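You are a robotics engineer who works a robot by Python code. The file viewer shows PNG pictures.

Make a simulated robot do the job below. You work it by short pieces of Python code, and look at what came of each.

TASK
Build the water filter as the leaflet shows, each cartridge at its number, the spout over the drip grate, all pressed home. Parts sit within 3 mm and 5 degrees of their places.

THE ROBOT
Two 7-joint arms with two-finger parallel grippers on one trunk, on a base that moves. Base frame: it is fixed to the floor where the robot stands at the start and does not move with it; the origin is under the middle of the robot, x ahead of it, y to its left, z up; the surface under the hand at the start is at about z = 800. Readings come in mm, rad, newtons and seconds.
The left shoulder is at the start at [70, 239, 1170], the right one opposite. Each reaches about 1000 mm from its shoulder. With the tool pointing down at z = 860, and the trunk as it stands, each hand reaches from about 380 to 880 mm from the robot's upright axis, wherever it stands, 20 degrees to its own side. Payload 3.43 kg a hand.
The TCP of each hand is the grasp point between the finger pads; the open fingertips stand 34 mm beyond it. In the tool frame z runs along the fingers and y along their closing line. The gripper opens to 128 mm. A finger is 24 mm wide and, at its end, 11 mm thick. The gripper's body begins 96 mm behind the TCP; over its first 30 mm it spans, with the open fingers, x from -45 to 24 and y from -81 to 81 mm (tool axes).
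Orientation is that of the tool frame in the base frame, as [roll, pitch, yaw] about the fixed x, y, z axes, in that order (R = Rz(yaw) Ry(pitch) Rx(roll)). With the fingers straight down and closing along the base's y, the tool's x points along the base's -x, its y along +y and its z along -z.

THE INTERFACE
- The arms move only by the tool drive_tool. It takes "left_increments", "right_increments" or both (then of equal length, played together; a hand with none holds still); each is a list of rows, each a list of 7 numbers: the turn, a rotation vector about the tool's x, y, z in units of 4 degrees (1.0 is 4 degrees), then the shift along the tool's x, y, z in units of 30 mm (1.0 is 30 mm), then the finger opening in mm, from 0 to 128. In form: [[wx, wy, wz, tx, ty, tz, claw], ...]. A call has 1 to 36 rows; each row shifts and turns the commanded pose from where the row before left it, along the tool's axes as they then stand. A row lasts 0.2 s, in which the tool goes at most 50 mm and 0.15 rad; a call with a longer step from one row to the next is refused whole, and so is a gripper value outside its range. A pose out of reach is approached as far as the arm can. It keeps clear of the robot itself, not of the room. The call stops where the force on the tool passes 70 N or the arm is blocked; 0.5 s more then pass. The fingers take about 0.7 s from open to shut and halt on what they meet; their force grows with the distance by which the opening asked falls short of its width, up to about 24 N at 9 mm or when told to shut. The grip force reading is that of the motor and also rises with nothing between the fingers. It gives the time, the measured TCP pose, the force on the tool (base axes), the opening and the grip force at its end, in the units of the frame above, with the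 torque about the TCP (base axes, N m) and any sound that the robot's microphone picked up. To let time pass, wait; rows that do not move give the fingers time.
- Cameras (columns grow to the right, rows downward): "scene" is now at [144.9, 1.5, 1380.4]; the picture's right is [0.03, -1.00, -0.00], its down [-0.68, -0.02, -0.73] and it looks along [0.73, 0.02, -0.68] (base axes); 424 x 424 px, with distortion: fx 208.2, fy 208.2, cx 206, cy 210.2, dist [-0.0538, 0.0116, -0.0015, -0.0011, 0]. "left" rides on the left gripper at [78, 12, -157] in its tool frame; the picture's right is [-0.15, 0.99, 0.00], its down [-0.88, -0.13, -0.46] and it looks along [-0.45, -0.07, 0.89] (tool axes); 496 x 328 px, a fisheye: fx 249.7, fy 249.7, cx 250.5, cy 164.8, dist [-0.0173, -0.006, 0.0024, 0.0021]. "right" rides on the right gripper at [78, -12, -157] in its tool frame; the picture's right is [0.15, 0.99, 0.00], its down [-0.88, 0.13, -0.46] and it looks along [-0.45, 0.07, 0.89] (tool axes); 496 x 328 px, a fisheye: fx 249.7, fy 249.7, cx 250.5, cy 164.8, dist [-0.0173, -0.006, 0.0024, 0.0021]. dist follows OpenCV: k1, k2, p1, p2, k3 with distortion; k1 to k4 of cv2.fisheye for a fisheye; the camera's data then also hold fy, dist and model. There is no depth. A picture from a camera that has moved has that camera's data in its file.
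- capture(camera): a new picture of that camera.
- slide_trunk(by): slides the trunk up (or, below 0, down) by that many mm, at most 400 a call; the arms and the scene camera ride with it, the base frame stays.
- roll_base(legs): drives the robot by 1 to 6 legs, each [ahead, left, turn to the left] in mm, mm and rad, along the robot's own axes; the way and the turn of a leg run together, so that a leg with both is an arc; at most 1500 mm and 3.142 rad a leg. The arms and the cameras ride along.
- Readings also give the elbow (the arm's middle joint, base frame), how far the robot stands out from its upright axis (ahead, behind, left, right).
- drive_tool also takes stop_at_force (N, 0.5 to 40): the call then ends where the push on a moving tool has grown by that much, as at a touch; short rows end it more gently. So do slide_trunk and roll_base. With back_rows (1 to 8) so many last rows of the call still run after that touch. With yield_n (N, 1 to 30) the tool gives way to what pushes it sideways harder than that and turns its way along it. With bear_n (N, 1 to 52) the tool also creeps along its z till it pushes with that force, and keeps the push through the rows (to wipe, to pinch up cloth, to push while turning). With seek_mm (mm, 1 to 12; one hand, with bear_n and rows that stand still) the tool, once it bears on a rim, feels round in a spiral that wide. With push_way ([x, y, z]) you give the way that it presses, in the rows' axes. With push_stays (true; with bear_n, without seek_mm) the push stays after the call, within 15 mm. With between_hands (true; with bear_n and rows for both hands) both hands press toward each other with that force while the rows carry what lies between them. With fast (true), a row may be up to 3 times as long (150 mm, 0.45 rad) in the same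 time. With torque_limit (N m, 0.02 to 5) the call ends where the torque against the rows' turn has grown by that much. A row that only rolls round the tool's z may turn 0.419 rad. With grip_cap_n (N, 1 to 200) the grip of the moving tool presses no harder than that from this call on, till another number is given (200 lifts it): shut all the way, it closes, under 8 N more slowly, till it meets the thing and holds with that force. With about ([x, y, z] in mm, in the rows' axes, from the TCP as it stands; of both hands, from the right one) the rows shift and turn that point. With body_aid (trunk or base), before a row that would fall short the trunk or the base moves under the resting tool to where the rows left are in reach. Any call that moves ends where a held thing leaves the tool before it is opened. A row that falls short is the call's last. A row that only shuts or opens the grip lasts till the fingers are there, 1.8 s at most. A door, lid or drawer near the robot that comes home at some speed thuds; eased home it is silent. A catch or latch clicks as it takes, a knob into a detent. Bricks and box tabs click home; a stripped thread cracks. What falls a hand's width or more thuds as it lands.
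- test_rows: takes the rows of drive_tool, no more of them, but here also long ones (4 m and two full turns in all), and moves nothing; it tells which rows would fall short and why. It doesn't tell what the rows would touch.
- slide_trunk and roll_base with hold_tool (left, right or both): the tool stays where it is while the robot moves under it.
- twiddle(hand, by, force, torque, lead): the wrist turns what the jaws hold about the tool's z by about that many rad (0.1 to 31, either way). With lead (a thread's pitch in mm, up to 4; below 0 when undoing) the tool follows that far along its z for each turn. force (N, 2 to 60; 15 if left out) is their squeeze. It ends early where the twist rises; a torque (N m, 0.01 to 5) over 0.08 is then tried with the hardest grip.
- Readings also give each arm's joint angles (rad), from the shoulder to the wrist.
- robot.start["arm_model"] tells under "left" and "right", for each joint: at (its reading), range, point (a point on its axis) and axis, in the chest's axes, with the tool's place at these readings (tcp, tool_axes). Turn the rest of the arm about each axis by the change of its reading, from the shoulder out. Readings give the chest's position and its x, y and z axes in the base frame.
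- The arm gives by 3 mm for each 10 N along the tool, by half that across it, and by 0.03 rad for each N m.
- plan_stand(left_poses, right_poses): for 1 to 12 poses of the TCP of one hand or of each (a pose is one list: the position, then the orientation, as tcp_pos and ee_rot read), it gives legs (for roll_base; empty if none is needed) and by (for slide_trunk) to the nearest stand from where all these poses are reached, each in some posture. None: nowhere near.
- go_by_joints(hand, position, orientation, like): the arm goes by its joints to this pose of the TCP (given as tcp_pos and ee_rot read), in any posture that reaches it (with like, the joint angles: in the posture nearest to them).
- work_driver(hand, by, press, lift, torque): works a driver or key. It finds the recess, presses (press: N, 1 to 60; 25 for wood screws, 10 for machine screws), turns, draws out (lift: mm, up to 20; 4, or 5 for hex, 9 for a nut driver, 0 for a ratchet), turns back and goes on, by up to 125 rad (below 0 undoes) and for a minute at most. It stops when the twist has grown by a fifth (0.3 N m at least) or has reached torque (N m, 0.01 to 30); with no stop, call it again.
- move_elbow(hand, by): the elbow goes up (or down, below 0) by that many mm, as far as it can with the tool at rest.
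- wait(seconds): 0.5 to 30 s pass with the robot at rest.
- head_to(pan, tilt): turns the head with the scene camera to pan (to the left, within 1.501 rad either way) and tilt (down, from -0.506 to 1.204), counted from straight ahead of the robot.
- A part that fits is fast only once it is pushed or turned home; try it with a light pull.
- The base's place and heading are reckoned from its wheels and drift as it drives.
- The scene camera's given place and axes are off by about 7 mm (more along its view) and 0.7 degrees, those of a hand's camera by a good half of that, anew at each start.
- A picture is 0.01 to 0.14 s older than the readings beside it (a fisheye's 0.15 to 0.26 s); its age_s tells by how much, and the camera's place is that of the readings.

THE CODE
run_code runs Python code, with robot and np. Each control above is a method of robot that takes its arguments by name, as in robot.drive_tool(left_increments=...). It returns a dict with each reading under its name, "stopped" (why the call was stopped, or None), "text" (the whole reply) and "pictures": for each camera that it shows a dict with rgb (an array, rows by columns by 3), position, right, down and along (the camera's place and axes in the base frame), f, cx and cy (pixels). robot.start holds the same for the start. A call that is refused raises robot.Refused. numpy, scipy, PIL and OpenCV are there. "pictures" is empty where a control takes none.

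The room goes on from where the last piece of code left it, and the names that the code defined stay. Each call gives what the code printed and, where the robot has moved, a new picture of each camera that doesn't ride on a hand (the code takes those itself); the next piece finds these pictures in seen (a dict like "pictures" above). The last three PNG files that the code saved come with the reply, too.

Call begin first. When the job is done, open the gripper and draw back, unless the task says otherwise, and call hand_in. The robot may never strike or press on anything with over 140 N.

Request:
begin()

```text
The code runs in /workdir/runs/start0.
clock: 0.0
left_tcp_pos: [692.1, 125.0, 1096.3]
left_ee_rot: [3.141, -0.002, -3.141]
left_ft_force: [0.0, 0.6, -0.7]
left_moment: [-0.03, 0.0, -0.05]
left_finger_gap: 127.9
left_grasp_force: 0.1
left_joint angles: [1.74, 0.386, -1.4, 1.309, -1.478, 1.834, -2.192]
left_elbow: [474.3, 371.4, 1243.3]
right_tcp_pos: [499.3, -337.6, 1145.8]
right_ee_rot: [3.141, -0.003, -3.141]
right_ft_force: [0.2, 0.3, -0.1]
right_moment: [0.0, 0.0, -0.01]
right_finger_gap: 127.7
right_grasp_force: 0.1
right_joint angles: [-0.396, 2.381, 0.522, 1.969, 2.255, -1.29, 0.674]
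right_elbow: [220.9, -522.2, 1457.2]
trunk travel left (down, up): [-650.0, 290.0]
robot x, y, heading: [-0.4, -0.9, -0.002]
stands out: [747.0, 299.0, 450.0, 612.0]
chest position: [5.6, -0.8, 1169.4]
chest axes: [[1.0, 0.0, -0.0041], [0.0, 1.0, 0.0008], [0.0041, -0.0008, 1.0]]
head pan, tilt: [0.03, 0.742]
at 0 s; pictures: scene
```

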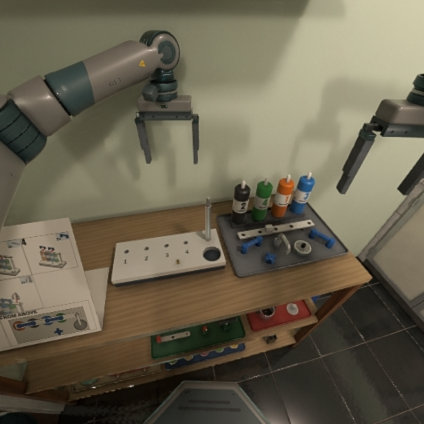

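```python
from PIL import Image
import cv2, json
print(robot.start.keys())
print(json.dumps(robot.start['arm_model'],default=lambda o:np.array(o).tolist()))
def save(p,name,s=2):
    im=Image.fromarray(p['rgb']); im=im.resize((int(im.width*s),int(im.height*s)),Image.LANCZOS); im.save(name)
for c in ['scene','left','right']:
    r=robot.capture(camera=c)
    p=r['pictures'][c]
    print({k:v for k,v in p.items() if k!='rgb'})
    save(p,c+'.png',2.5)
print(r['text'])
```

```text
dict_keys(['stopped', 'text', 'clock', 'left_tcp_pos', 'left_ee_rot', 'left_ft_force', 'left_moment', 'left_finger_gap', 'left_grasp_force', 'left_joint angles', 'left_elbow', 'right_tcp_pos', 'right_ee_rot', 'right_ft_force', 'right_moment', 'right_finger_gap', 'right_grasp_force', 'right_joint angles', 'right_elbow', 'trunk travel left (down, up)', 'robot x, y, heading', 'stands out', 'chest position', 'chest axes', 'head pan, tilt', 'pictures', 'arm_model'])
{"left": {"at": [1.73957, 0.38554, -1.39993, 1.3097, -1.47899, 1.83452, -2.19144], "range": [[-1.15192, 2.96706], [-0.40143, 2.56563], [-2.56563, 2.56563], [0.03491, 2.51327], [-2.86234, 2.86234], [-2.00713, 2.00713], [-3.00197, 3.00197]], "point": [[65.2, 164.2, 0.5], [65.2, 240.4, 0.4], [182.5, 288.7, 20.9], [467.2, 371.8, 76.1], [553.5, 306.8, 107.7], [681.7, 127.1, 168.4], [682.1, 127.1, 113.4]], "axis": [[0.0, -1.0, 0.0008], [-0.1719, 0.0008, 0.9851], [-0.9128, -0.3762, -0.159], [0.2324, -0.1583, -0.9596], [-0.5601, 0.7849, -0.2651], [0.8131, 0.582, 0.0054], [-0.007, 0.0006, 1.0]], "slides": [false, false, false, false, false, false, false], "tcp": [683.4, 127.0, -67.6], "tool_axes": [[-1.0, -0.0005, -0.007], [-0.0005, 1.0, -0.0007], [0.007, -0.0006, -1.0]]}, "right": {"at": [-0.39619, 2.38098, 0.5222, 1.96786, 2.25549, -1.29032, 0.6737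], "range": [[-1.15192, 2.96706], [-0.40143, 2.56563], [-2.56563, 2.56563], [0.03491, 2.51327], [-2.86234, 2.86234], [-2.00713, 2.00713], [-3.00197, 3.00197]], "point": [[65.2, -162.4, 0.8], [65.2, -238.5, 0.8], [100.8, -327.0, 86.9], [214.3, -521.8, 287.4], [315.5, -473.4, 278.1], [487.7, -336.2, 215.9], [488.1, -336.2, 160.9]], "axis": [[0.0, -1.0, 0.0008], [-0.9241, 0.0003, 0.3822], [0.2769, -0.6888, 0.67], [-0.2325, 0.6285, 0.7422], [0.7527, 0.5996, -0.2719], [0.6241, -0.7813, 0.005], [0.0071, -0.0008, -1.0]], "slides": [false, false, false, false, false, false, false], "tcp": [489.4, -336.3, -20.1], "tool_axes": [[-1.0, -0.0004, -0.0071], [-0.0004, 1.0, -0.0008], [0.0071, -0.0008, -1.0]]}}
{'position': array([ 144.9,    1.5, 1380.4]), 'right': array([ 2.980e-02, -9.996e-01, -9.000e-04]), 'down': array([-0.6785, -0.0195, -0.7344]), 'along': array([ 0.734 ,  0.0225, -0.6787]), 'f': 208.2, 'cx': 206.0, 'cy': 210.2, 'fy': 208.2, 'dist': array([-0.0538,  0.0116, -0.0015, -0.0011,  0.    ]), 'model': 'radial', 'age_s': 0.019}
{'position': array([ 616. ,  136. , 1253.1]), 'right': array([1.445e-01, 9.895e-01, 8.000e-04]), 'down': array([ 0.8816, -0.1291,  0.4539]), 'along': array([ 0.4493, -0.0648, -0.8911]), 'f': 249.7, 'cx': 250.5, 'cy': 164.8, 'fy': 249.7, 'dist': array([-0.0173, -0.006 ,  0.0024,  0.0021]), 'model': 'fisheye', 'age_s': 0.246}
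{'position': array([ 422.8, -351.2, 1300.7]), 'right': array([-0.1455,  0.9894,  0.0012]), 'down': array([0.8813, 0.1291, 0.4547]), 'along': array([ 0.4497,  0.0673, -0.8907]), 'f': 249.7, 'cx': 250.5, 'cy': 164.8, 'fy': 249.7, 'dist': array([-0.0173, -0.006 ,  0.0024,  0.0021]), 'model': 'fisheye', 'age_s': 0.184}
taken
at 0 s; pictures: scene.png, left.png, right.png
```

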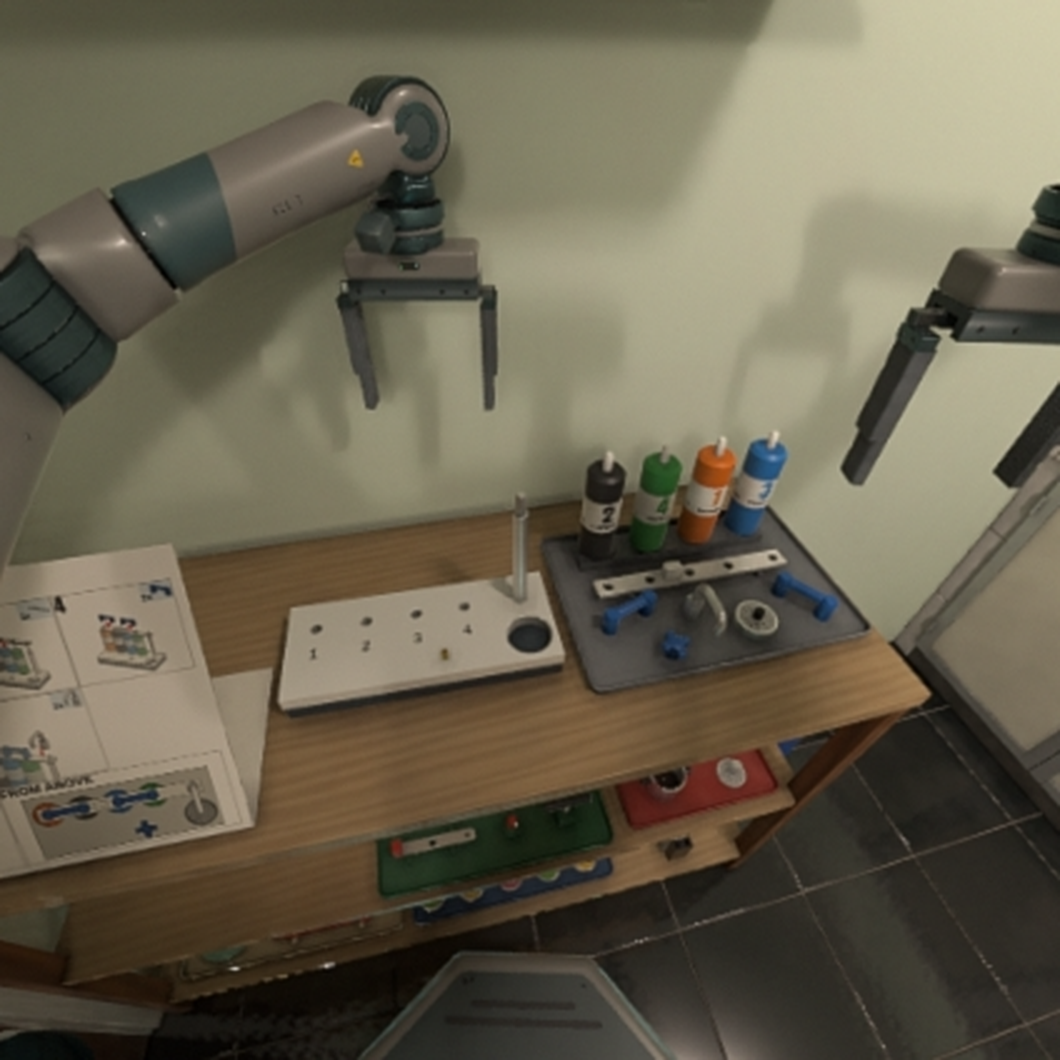

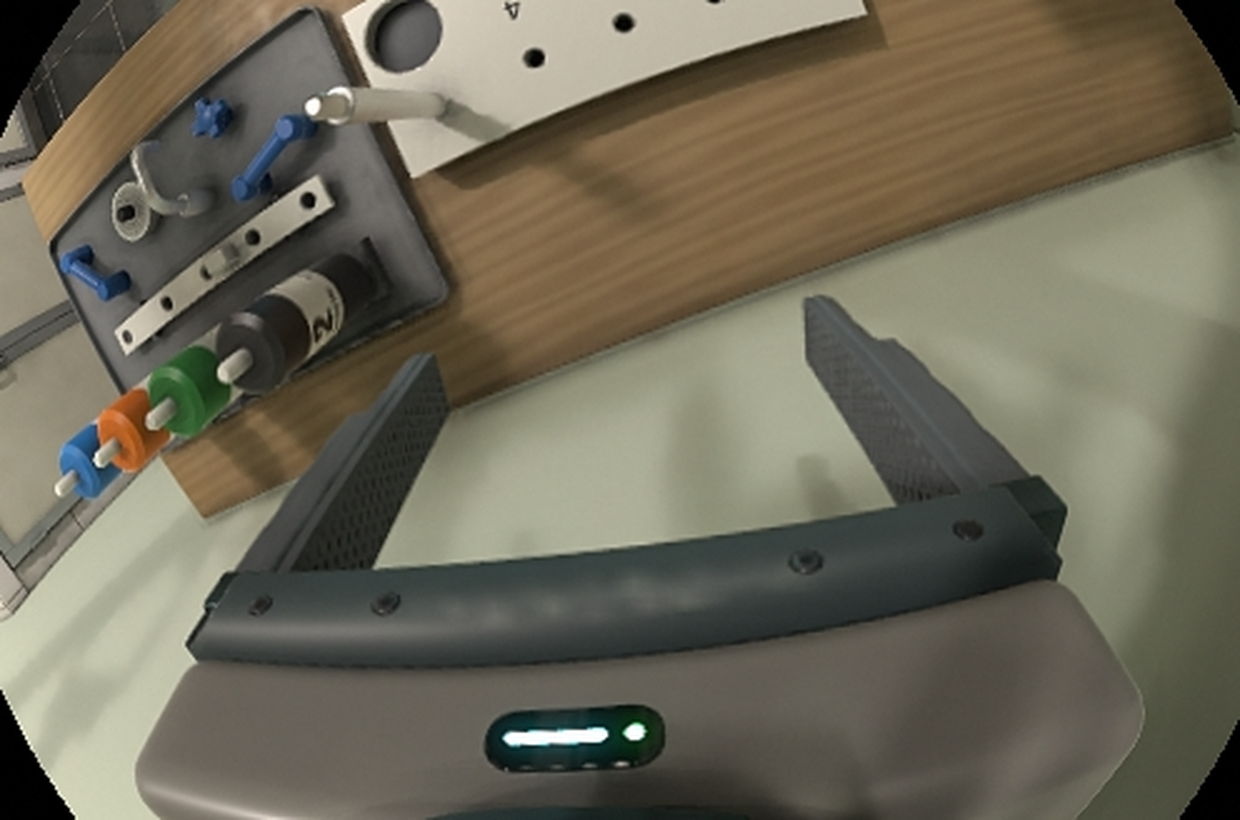

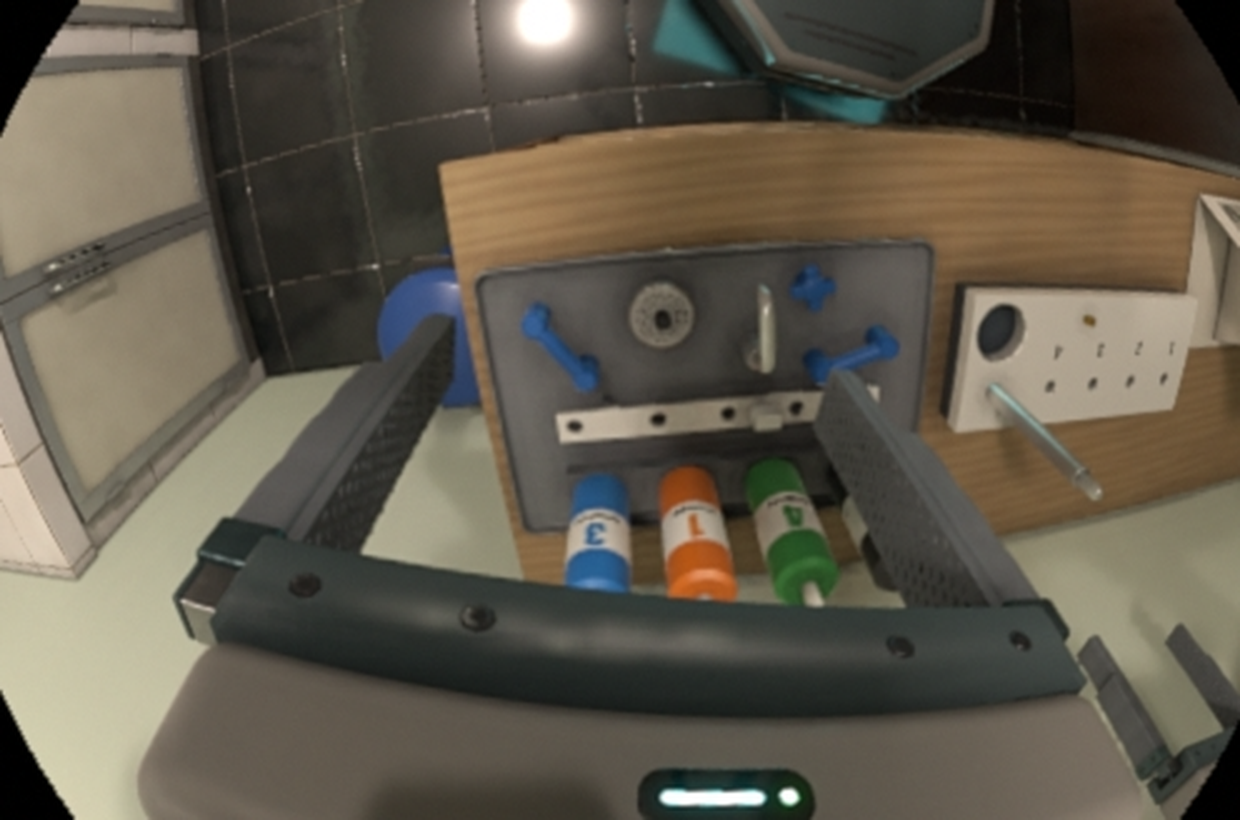

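```python
from scipy.spatial.transform import Rotation as Rot
import time
np.set_printoptions(precision=3,suppress=True)
def ray(p,u,v):
    K=np.array([[p['f'],0,p['cx']],[0,p['fy'],p['cy']],[0,0,1.]])
    pt=np.array([[[u,v]]],float)
    if p['model']=='fisheye':
        x=(u-p['cx'])/p['f']; y=(v-p['cy'])/p['fy']; td=np.hypot(x,y); k=p['dist']; t=td
        for i in range(20): t=td/(1+k[0]*t**2+k[1]*t**4+k[2]*t**6+k[3]*t**8)
        s=np.sin(t)/max(td,1e-9)
        d=x*s*p['right']+y*s*p['down']+np.cos(t)*p['along']
    else:
        x,y=cv2.undistortPoints(pt,K,np.array(p['dist']))[0,0]
        d=x*p['right']+y*p['down']+p['along']
    return np.array(p['position'],float),d/np.linalg.norm(d)
def onz(p,u,v,z):
    o,d=ray(p,u,v); return o+d*(z-o[2])/d[2]
def proj(p,P):
    P=np.array(P,float); q=P-p['position']
    x=q@p['right'];y=q@p['down'];z=q@p['along'];k=p['dist']
    if p['model']=='fisheye':
        r=np.hypot(x,y); t=np.arctan2(r,z); td=t*(1+k[0]*t**2+k[1]*t**4+k[2]*t**6+k[3]*t**8)
        s=td/np.maximum(r,1e-9)
        return np.stack([p['cx']+p['f']*x*s,p['cy']+p['fy']*y*s],-1)
    x=x/z;y=y/z;r2=x*x+y*y;rad=1+k[0]*r2+k[1]*r2**2+k[4]*r2**3
    xd=x*rad+2*k[2]*x*y+k[3]*(r2+2*x*x); yd=y*rad+k[2]*(r2+2*y*y)+2*k[3]*x*y
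    return np.stack([p['cx']+p['f']*xd,p['cy']+p['fy']*yd],-1)
def tri(obs):
    A=np.zeros((3,3));b=np.zeros(3)
    for p,u,v in obs:
        o,d=ray(p,u,v);M=np.eye(3)-np.outer(d,d);A+=M;b+=M@o
    X=np.linalg.solve(A,b)
    return X,[proj(p,X)-np.array([u,v]) for p,u,v in obs]
def crop(p,name,u0,v0,u1,v1,s=6,rot=False):
    im=Image.fromarray(p['rgb']).crop((u0,v0,u1,v1)).resize((int((u1-u0)*s),int((v1-v0)*s)),Image.BICUBIC)
    if rot: im=im.rotate(180)
    im.save(name)
def cap(c):
    return robot.capture(camera=c)['pictures'][c]
S0=cap('scene');L0=cap('left');R0=cap('right')
r=robot.head_to(pan=0.7,tilt=0.8)
S1=cap('scene'); save(S1,'scene.png',2.5)
print(r['text'])
for n,(u,v) in dict(leafTR=(69,218),leafBR=(101,331),base1=(112,283),base2=(225,260),wall=(100,220),edge=(371,277),edge2=(0,365)).items(): print(n,onz(S0,u,v,800))
```

```text
clock: 1.4
left_tcp_pos: [692.4, 125.1, 1096.4]
left_ee_rot: [3.141, -0.002, -3.141]
left_ft_force: [0.6, -0.1, 0.0]
left_moment: [0.0, -0.02, 0.02]
left_finger_gap: 127.9
left_grasp_force: 0.0
left_joint angles: [1.74, 0.384, -1.4, 1.307, -1.478, 1.836, -2.194]
left_elbow: [472.0, 372.9, 1242.6]
right_tcp_pos: [499.5, -337.5, 1145.6]
right_ee_rot: [3.14, -0.003, -3.141]
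right_ft_force: [0.1, 0.1, 0.3]
right_moment: [-0.03, 0.02, -0.02]
right_finger_gap: 127.7
right_grasp_force: 0.0
right_joint angles: [-0.398, 2.381, 0.522, 1.967, 2.257, -1.292, 0.672]
right_elbow: [218.7, -522.6, 1456.4]
trunk travel left (down, up): [-650.0, 290.0]
robot x, y, heading: [-0.4, -0.9, -0.002]
stands out: [747.0, 299.0, 449.0, 612.0]
chest position: [5.6, -0.8, 1169.4]
chest axes: [[1.0, 0.0, -0.0041], [0.0, 1.0, 0.0008], [0.0041, -0.0008, 1.0]]
head pan, tilt: [0.7, 0.799]
leafTR [709.591 570.507 800.   ]
leafBR [306.883 276.474 800.   ]
base1 [440.484 294.358 800.   ]
base2 [534.175 -48.64  800.   ]
wall [702.914 438.034 800.   ]
edge [ 478.219 -505.66   800.   ]
edge2 [220.978 487.781 800.   ]
at 1 s; pictures: scene, scene.png
```

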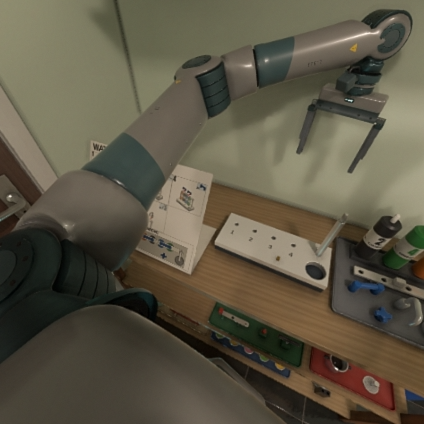

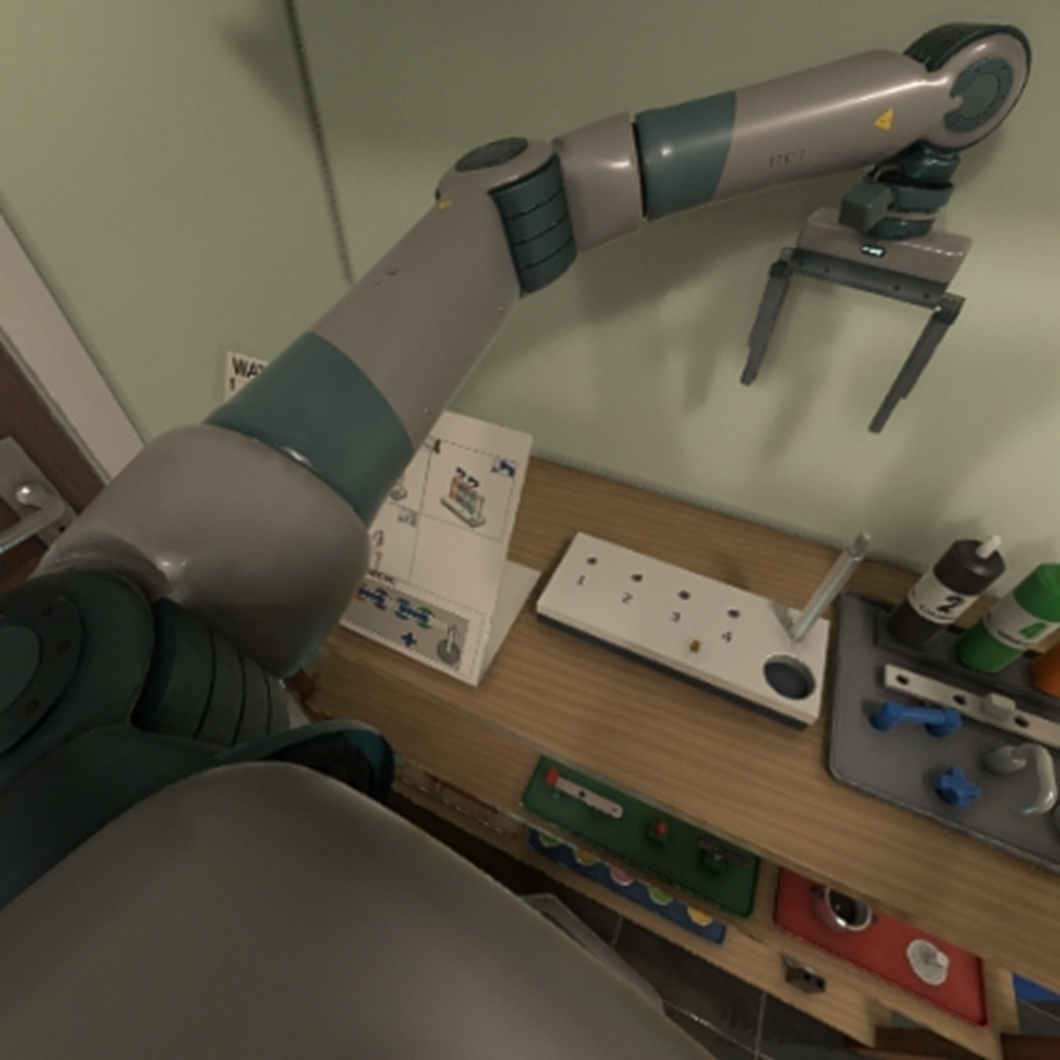

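```python
ims=[]
for pan,tilt in [(1.4,0.4),(0.2,-0.1),(-1.3,0.5)]:
    robot.head_to(pan=pan,tilt=tilt); ims.append(cap('scene'))
Image.fromarray(np.hstack([i['rgb'] for i in ims])).resize((424*3*3//2,424*3//2),Image.LANCZOS).save('room.png')
UP=ims[1]
r=robot.head_to(pan=0.3,tilt=0.8)
```

```text
at 9 s; pictures: scene, room.png
```

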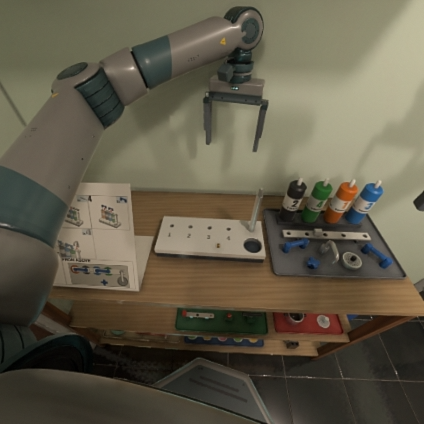

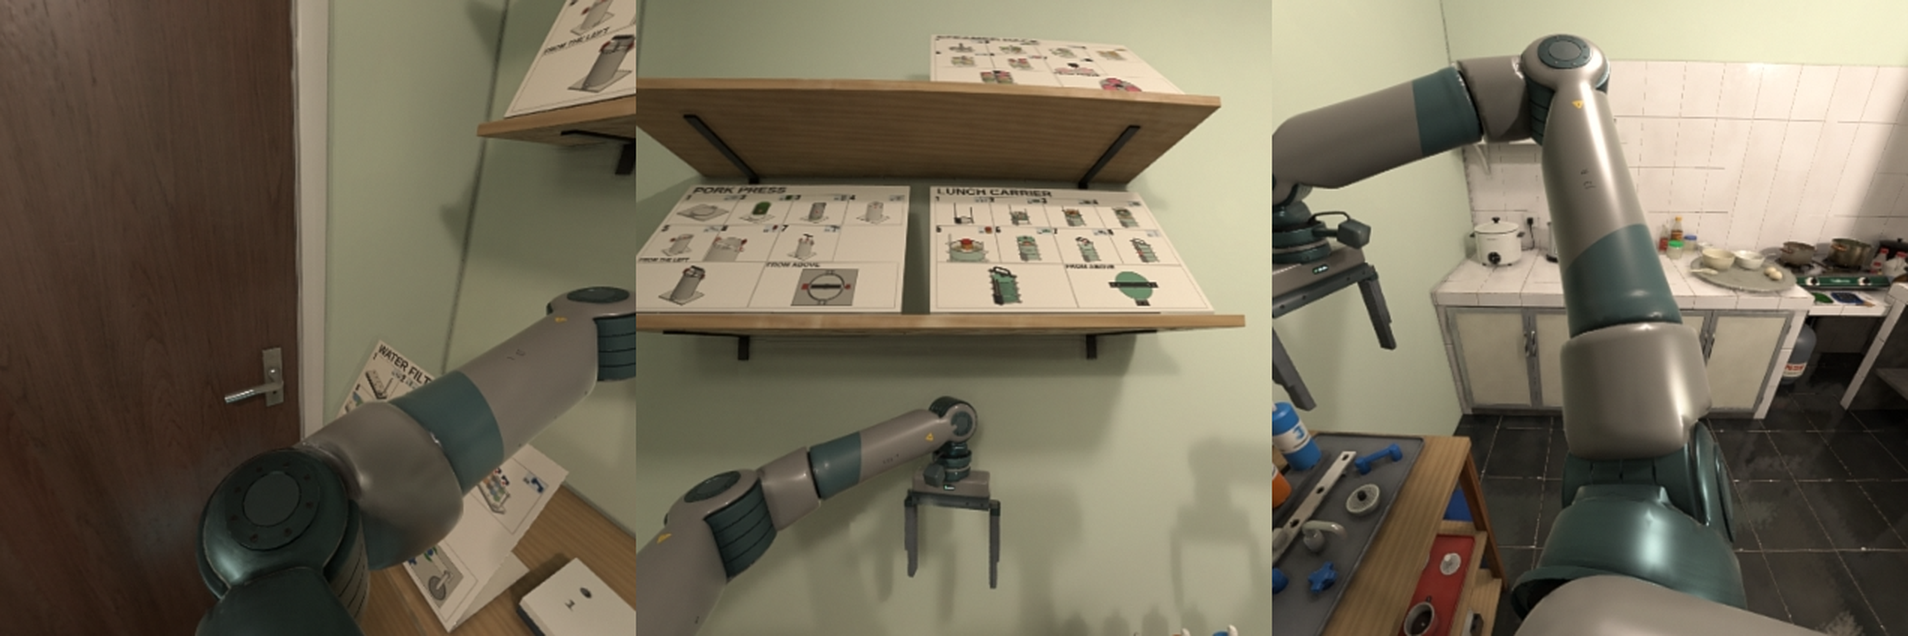

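```python
ST=robot.wait(seconds=0.5)
def upd(r):
    global ST
    ST=r; return r
def pose(h,r=None):
    r=r or ST
    return np.array(r[h+'_tcp_pos'],float),Rot.from_euler('xyz',r[h+'_ee_rot']).as_matrix()
def Rdown(yaw_deg=0,tilt_deg=0):
    # fingers down; yaw about base z; tilt>0 leans fingers toward -tool x (forward when yaw 0)
    R0_=np.diag([-1.,1,-1])
    return Rot.from_euler('z',yaw_deg,degrees=True).as_matrix()@Rot.from_euler('y',-tilt_deg,degrees=True).as_matrix()@R0_
def mkrows(p,R,wps,gap,step=30,ang=0.12):
    rows=[]
    for wp in wps:
        P,Q=np.array(wp[0],float),wp[1]
        if Q is None: Q=R
        rv=Rot.from_matrix(R.T@Q).as_rotvec()
        n=int(max(1,np.ceil(np.linalg.norm(P-p)/step),np.ceil(np.linalg.norm(rv)/ang)))
        d=(P-p)/n; dR=Rot.from_rotvec(rv/n).as_matrix()
        for i in range(n):
            rows.append(list(np.degrees(rv/n)/4)+list(R.T@d/30)+[gap])
            R=R@dR
        p=P
    return [[float(x) for x in row] for row in rows]
GAP={'left':128,'right':128}
def brief(r,h):
    p,R=pose(h,r)
    print(h,'t',r['clock'],'pos',p,'rot',np.array(r[h+'_ee_rot']),'F',r[h+'_ft_force'],'M',r[h+'_moment'],'gap',r[h+'_finger_gap'],'gf',r[h+'_grasp_force'],'elb',r[h+'_elbow'],'stop',r['stopped'])
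    extra=[l for l in r['text'].split('\n') if not any(l.startswith(k) for k in ['clock','left_','right_','trunk travel','robot x','stands out','chest ','head pan'])]
    if extra: print('   ',extra)
def test(h,wps,step=30):
    p,R=pose(h); rows=mkrows(p,R,wps,GAP[h],step)
    r=robot.test_rows(**{h+'_increments':rows[:36]}); print(len(rows),r['text']); return r
def go(h,wps,gap=None,step=30,ang=0.12,quiet=False,**kw):
    if gap is not None: GAP[h]=gap
    p,R=pose(h); rows=mkrows(p,R,wps,GAP[h],step,ang)
    while rows:
        r=upd(robot.drive_tool(**{h+'_increments':rows[:36]},**kw)); rows=rows[36:]
        if r['stopped']: break
    if not quiet or r['stopped']: brief(r,h)
    return r
for (u,v) in [((1092-636)/1.5,337/1.5),((745-636)/1.5,337/1.5)]:
    o,d=ray(UP,u,v); n=np.array([0.968,0.25,0]); t=(np.array([703,438,800])-o)@n/(d@n); print('shelf at wall',o+t*d)
print(ray(UP,(1243-636)/1.5,327/1.5))
o,d=ray(ims[0],470/1.5,250/1.5); t=(np.array([703,438,800])-o)@n/(d@n); print('corner',o+t*d)
test('left',[((450,125,1130),Rdown(14)),((280,380,1080),Rdown(14))])
```

```text
shelf at wall [ 856.997 -158.276 1479.824]
shelf at wall [ 677.18   537.974 1479.502]
(array([ 149.2,   17.8, 1463. ]), array([ 0.833, -0.552,  0.039]))
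corner [ 609.406  800.396 1260.37 ]
20 left hand would fall short: row 17, 18, 19, 20 (row 17: joint 4 at its end (1 is at the shoulder); short by 5.0 mm and 0.0 rad; the last pose is in reach with the trunk moved by -50.0 mm; with body_aid the robot looks for a place from which the rows are in reach)
at 9 s; pictures: scene
```

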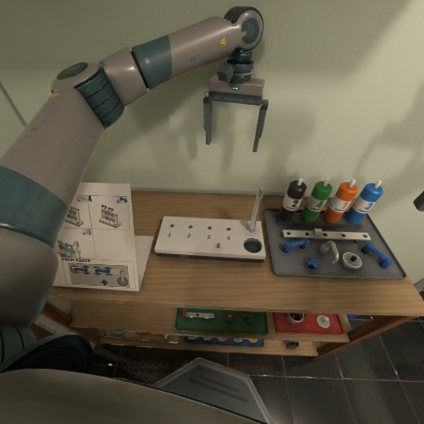

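```python
r=go('left',[((520,125,1130),Rdown(10)),((420,180,1130),Rdown(30))])
L1=cap('left'); crop(L1,'left.png',0,0,496,328,2.5,rot=True)
```

```text
left t 12.6 pos [ 417.8  181.5 1129.7] rot [-3.138 -0.004 -2.62 ] F [0.2, 0.0, -0.3] M [0.01, 0.01, 0.0] gap 127.9 gf 0.1 elb [365.8, 514.5, 1311.1] stop None
    ["left joints allow a turn about the tool's z of: [1.92, -4.712]"]
at 13 s; pictures: scene, left.png
```

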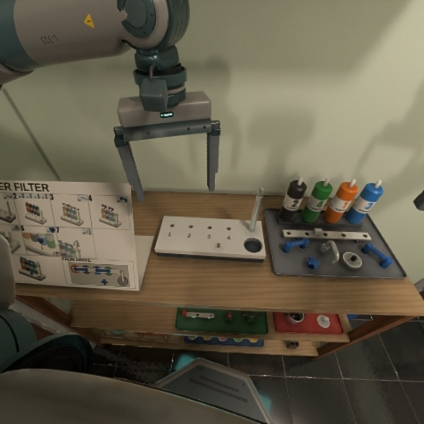

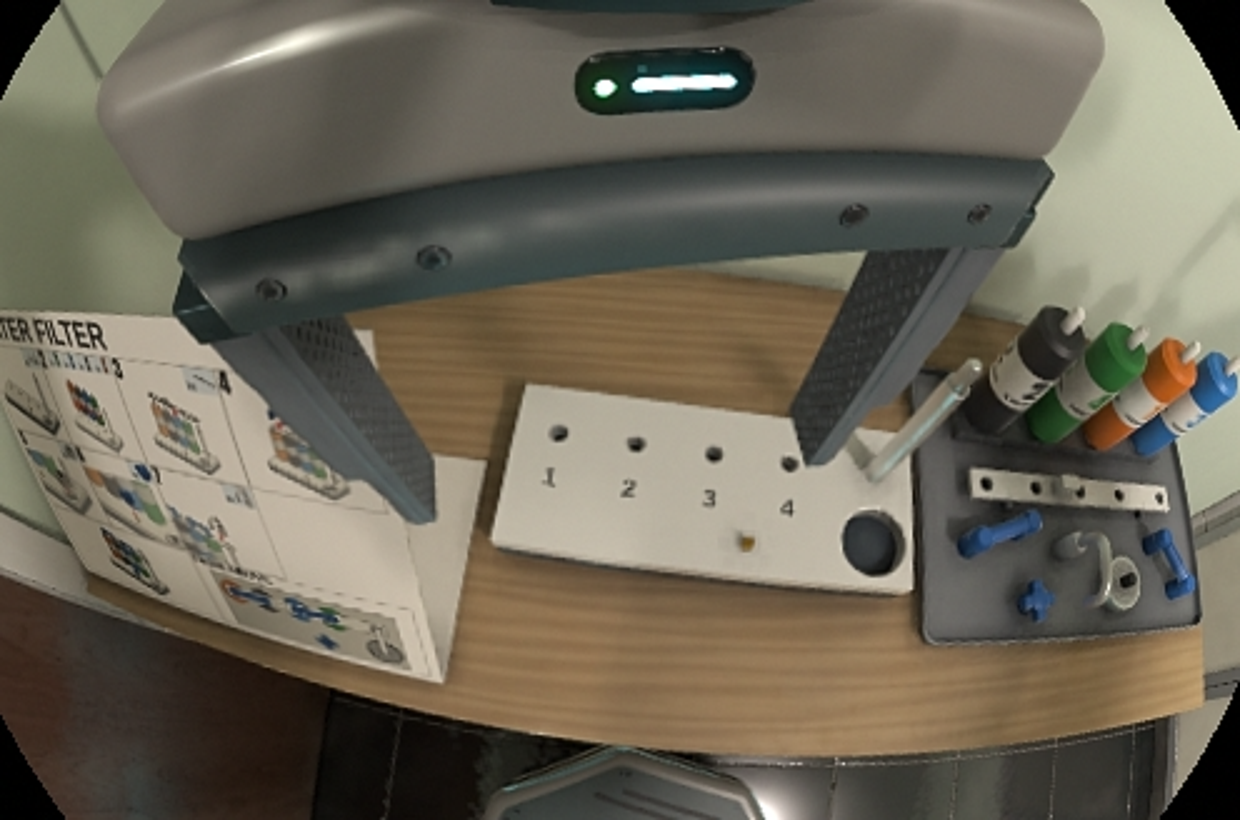

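```python
S2=seen['scene']
print(tri([(L1,346.8,196),(S2,131,183)]),tri([(L1,318.8,55.2),(S2,139,291)]))
r=upd(robot.roll_base(legs=[[-110,-230,0],[0,0,0.25]]))
print(r['text'])
r=upd(robot.head_to(pan=0.2,tilt=0.7))
```

```text
(array([ 441.714,  299.005, 1079.908]), [array([-0.703, -0.161]), array([-0.336, -0.105])]) (array([307.859, 276.405, 804.128]), [array([-0.742,  0.005]), array([-0.514,  0.006])])
clock: 15.5
left_tcp_pos: [247.9, 46.3, 1129.7]
left_ee_rot: [3.139, -0.002, -2.364]
left_ft_force: [-0.6, -0.3, 0.2]
left_moment: [-0.03, -0.01, -0.03]
left_finger_gap: 127.9
left_grasp_force: 0.0
left_joint angles: [2.012, 0.764, -1.471, 2.238, -1.068, 1.682, -1.101]
left_elbow: [115.6, 354.7, 1315.3]
right_tcp_pos: [455.8, -433.6, 1144.9]
right_ee_rot: [3.138, 0.0, -2.884]
right_ft_force: [-0.2, -0.3, -0.1]
right_moment: [0.04, -0.04, 0.0]
right_finger_gap: 127.7
right_grasp_force: 0.1
right_joint angles: [-0.4, 2.382, 0.524, 1.962, 2.258, -1.293, 0.67]
right_elbow: [234.7, -682.2, 1456.8]
trunk travel left (down, up): [-649.0, 291.0]
robot x, y, heading: [-108.4, -236.0, 0.256]
stands out: [554.0, 299.0, 583.0, 612.0]
chest position: [-107.5, -235.2, 1168.2]
chest axes: [[0.9671, 0.2546, -0.0031], [-0.2546, 0.9671, 0.001], [0.0032, -0.0002, 1.0]]
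head pan, tilt: [0.3, 0.798]
at 17 s; pictures: scene
```

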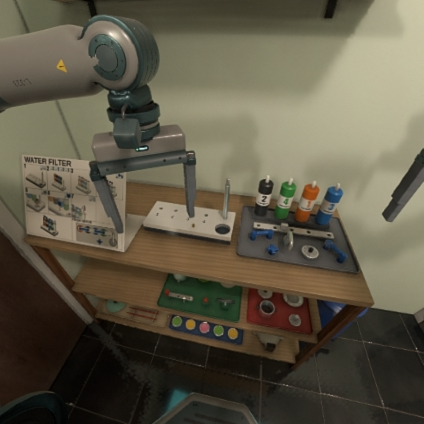

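```python
CAMOFF={'left':np.array([78,12,-157.]),'right':np.array([78,-12,-157.])}
def tcp_for_cam(h,c,R): return np.array(c,float)-R@CAMOFF[h]
Rv=Rdown(18,25)
T=tcp_for_cam('left',(110,400,1130),Rv); print(T)
wps=[((230,200,1100),Rdown(30,15)),(T,Rv)]
t=test('left',wps)
if 'short' not in t['text']:
    r=go('left',wps)
    L2=cap('left'); crop(L2,'left.png',0,0,496,328,3,rot=True)
```

```text
[ 244.044  430.936 1020.674]
15 every row is in reach
left t 20.8 pos [ 248.1  431.7 1024.5] rot [-3.136  0.44  -2.82 ] F [0.3, -0.3, 0.2] M [-0.01, 0.0, 0.02] gap 127.9 gf 0.0 elb [-182.0, 436.6, 1175.9] stop None
    ["left joints allow a turn about the tool's z of: [0.349, -5.585]"]
at 21 s; pictures: scene, left.png
```

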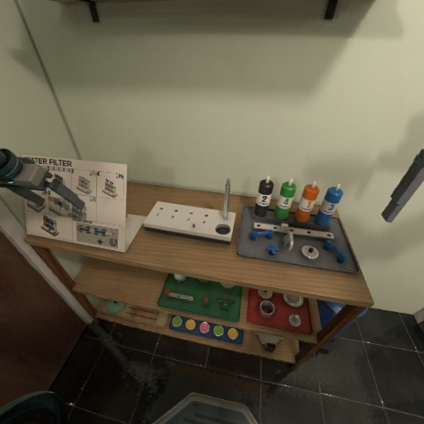

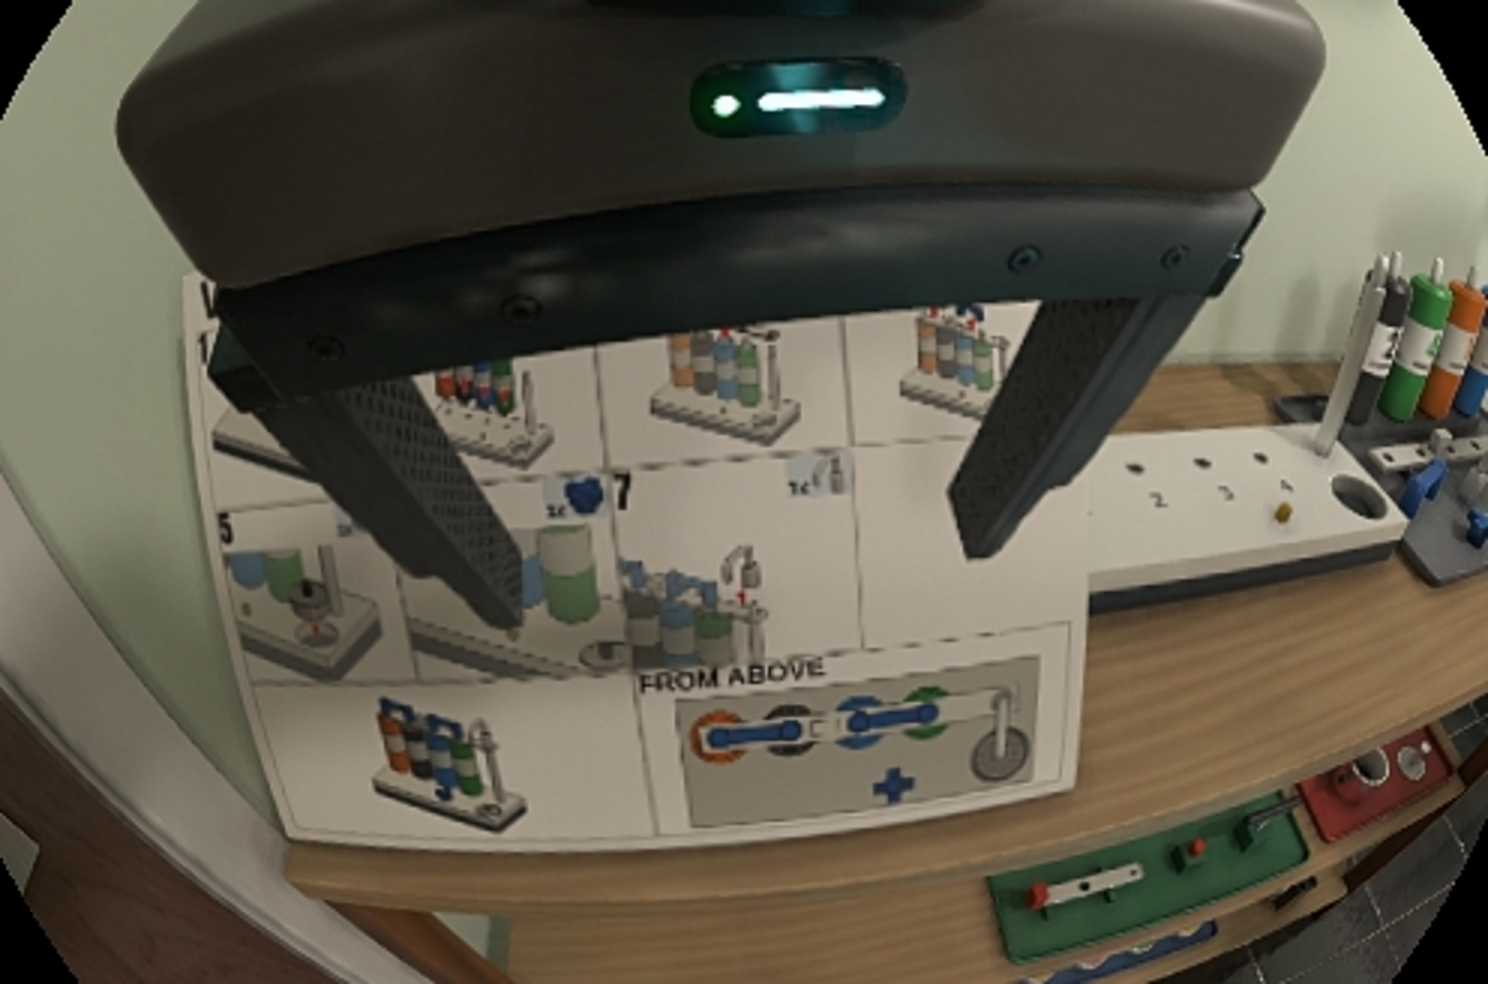

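```python
Rv=Rdown(12,52)
T=tcp_for_cam('left',(120,430,1120),Rv); print(T)
wps=[(T,Rv)]
t=test('left',wps)
if 'short' not in t['text']:
    r=go('left',wps)
    L3=cap('left'); crop(L3,'left.png',0,0,496,240,3.5,rot=True)
```

```text
[ 290.481  453.969 1084.806]
4 every row is in reach
left t 22.1 pos [ 286.4  452.7 1083.5] rot [ 3.134  0.903 -2.947] F [0.4, 0.3, 0.0] M [-0.01, -0.02, -0.05] gap 127.9 gf 0.1 elb [-228.9, 426.6, 1168.4] stop None
    ["left joints allow a turn about the tool's z of: [0.175, -5.585]"]
at 22 s; pictures: scene, left.png
```

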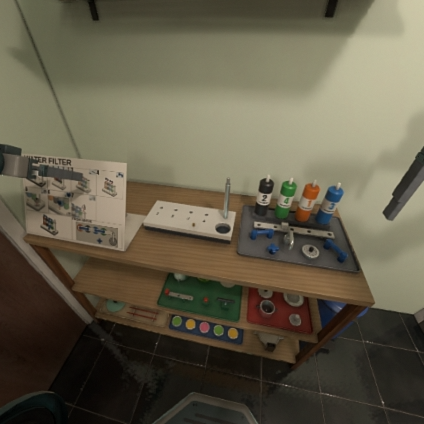

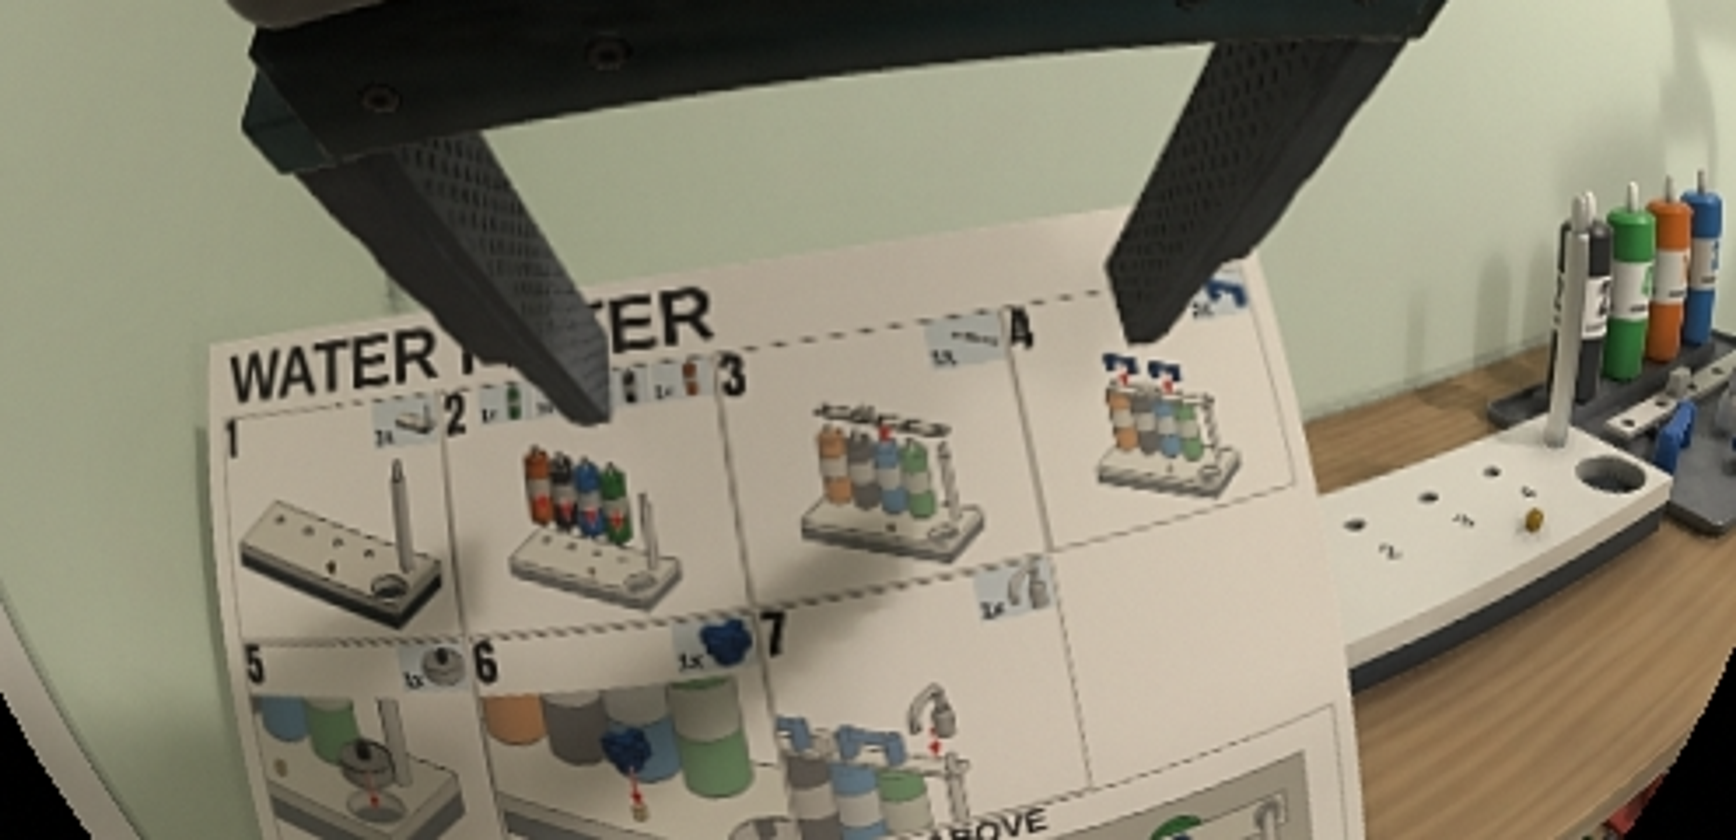

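```python
def un2(x,y,s=3,H=328): return (496-x/s,H-y/s)
pts=[]
for a,b in [((617,472),(757,607)),((852,447),(1050,552)),((862,650),(1090,790)),((1070,622),(1335,705)),((185,277),(211,345))]:
    X,e=tri([(L2,*un2(*a)),(L3,*un2(*b,3.5,240))]); print(X,e)
S3=seen['scene']
for a,b in [((1074,788),(124,251)),((288,836),(26,234))]:
    print(tri([(L2,*un2(*a)),(S3,*b)]))
print(tri([(L3,*un2(211,345,3.5,240)),(S3,20,154)]))
crop(L2,'a.png',125,40,390,120,6,rot=True)
```

```text
[309.929 491.487 986.306] [array([3.015, 3.605]), array([-3.623, -3.614])]
[343.801 411.596 978.694] [array([1.682, 2.96 ]), array([-2.162, -2.693])]
[311.799 401.912 903.945] [array([1.505, 3.219]), array([-2.139, -2.881])]
[334.362 311.917 903.398] [array([0.978, 2.503]), array([-1.498, -2.084])]
[ 265.212  613.746 1085.003] [array([1.384, 0.679]), array([-1.479, -1.046])]
(array([307.95 , 282.024, 802.978]), [array([0.011, 0.34 ]), array([-0.067,  0.119])])
(array([196.609, 678.459, 808.828]), [array([ 0.591, -1.386]), array([ 0.588, -0.534])])
(array([ 332.553,  702.551, 1072.312]), [array([1.173, 1.361]), array([0.662, 0.486])])
at 22 s; pictures: a.png
```

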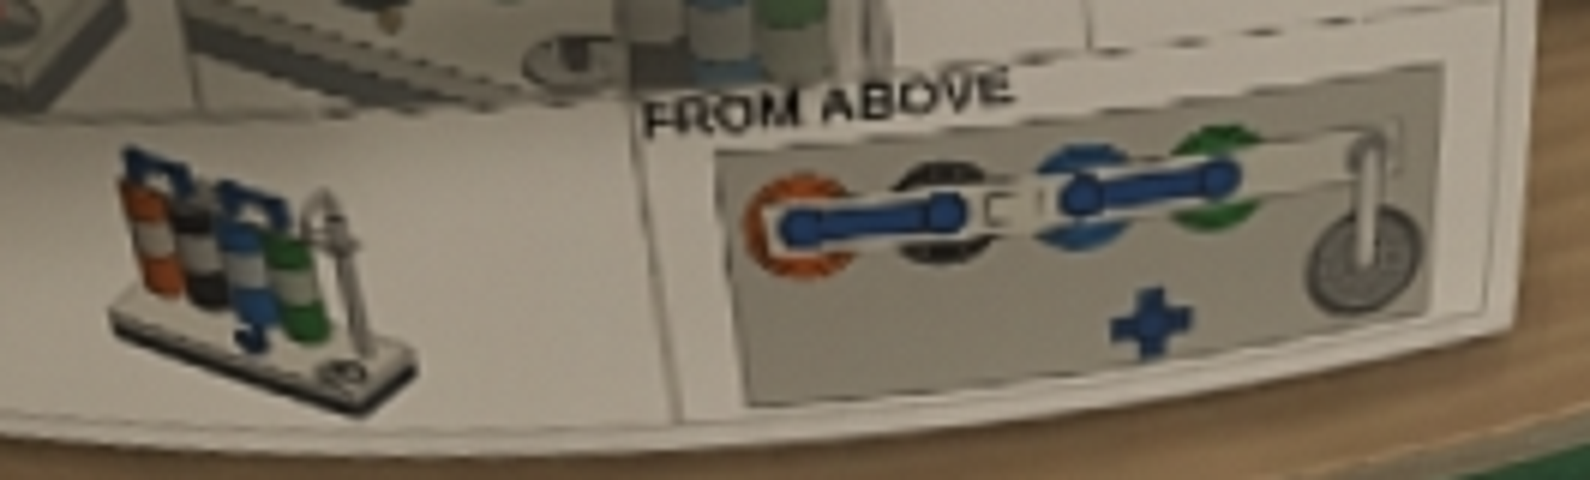

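```python
Rv=Rdown(15,35)
T=tcp_for_cam('left',(118,325,1035),Rv); print(T)
wps=[((245,400,1020),Rv),(T,Rv)]
t=test('left',wps)
if 'short' not in t['text']:
    r=go('left',wps,stop_at_force=8)
    L4=cap('left'); crop(L4,'left.png',100,50,400,220,5,rot=True)
    T2=T+np.array([-0.27,0.963,0])*110+np.array([0.963,0.27,0])*22+[0,0,60]
    r=go('left',[(T2,Rv)],stop_at_force=8)
    L5=cap('left'); crop(L5,'left2.png',150,20,450,220,5,rot=True)
```

```text
[269.806 353.253 951.132]
7 every row is in reach
left t 29.9 pos [272.4 354.2 948.7] rot [-3.137  0.612 -2.873] F [0.4, 0.2, 0.6] M [0.0, -0.01, 0.0] gap 127.9 gf 0.0 elb [-175.1, 440.5, 1164.2] stop None
    ["left joints allow a turn about the tool's z of: [0.698, -5.236]"]
left t 35.5 pos [ 261.2  463.  1012.5] rot [ 3.139  0.611 -2.875] F [0.8, 0.4, 0.9] M [0.0, 0.01, 0.02] gap 127.9 gf 0.1 elb [-205.0, 433.2, 1170.0] stop None
    ["left joints allow a turn about the tool's z of: [0.175, -5.585]"]
at 35 s; pictures: scene, left.png, left2.png
```

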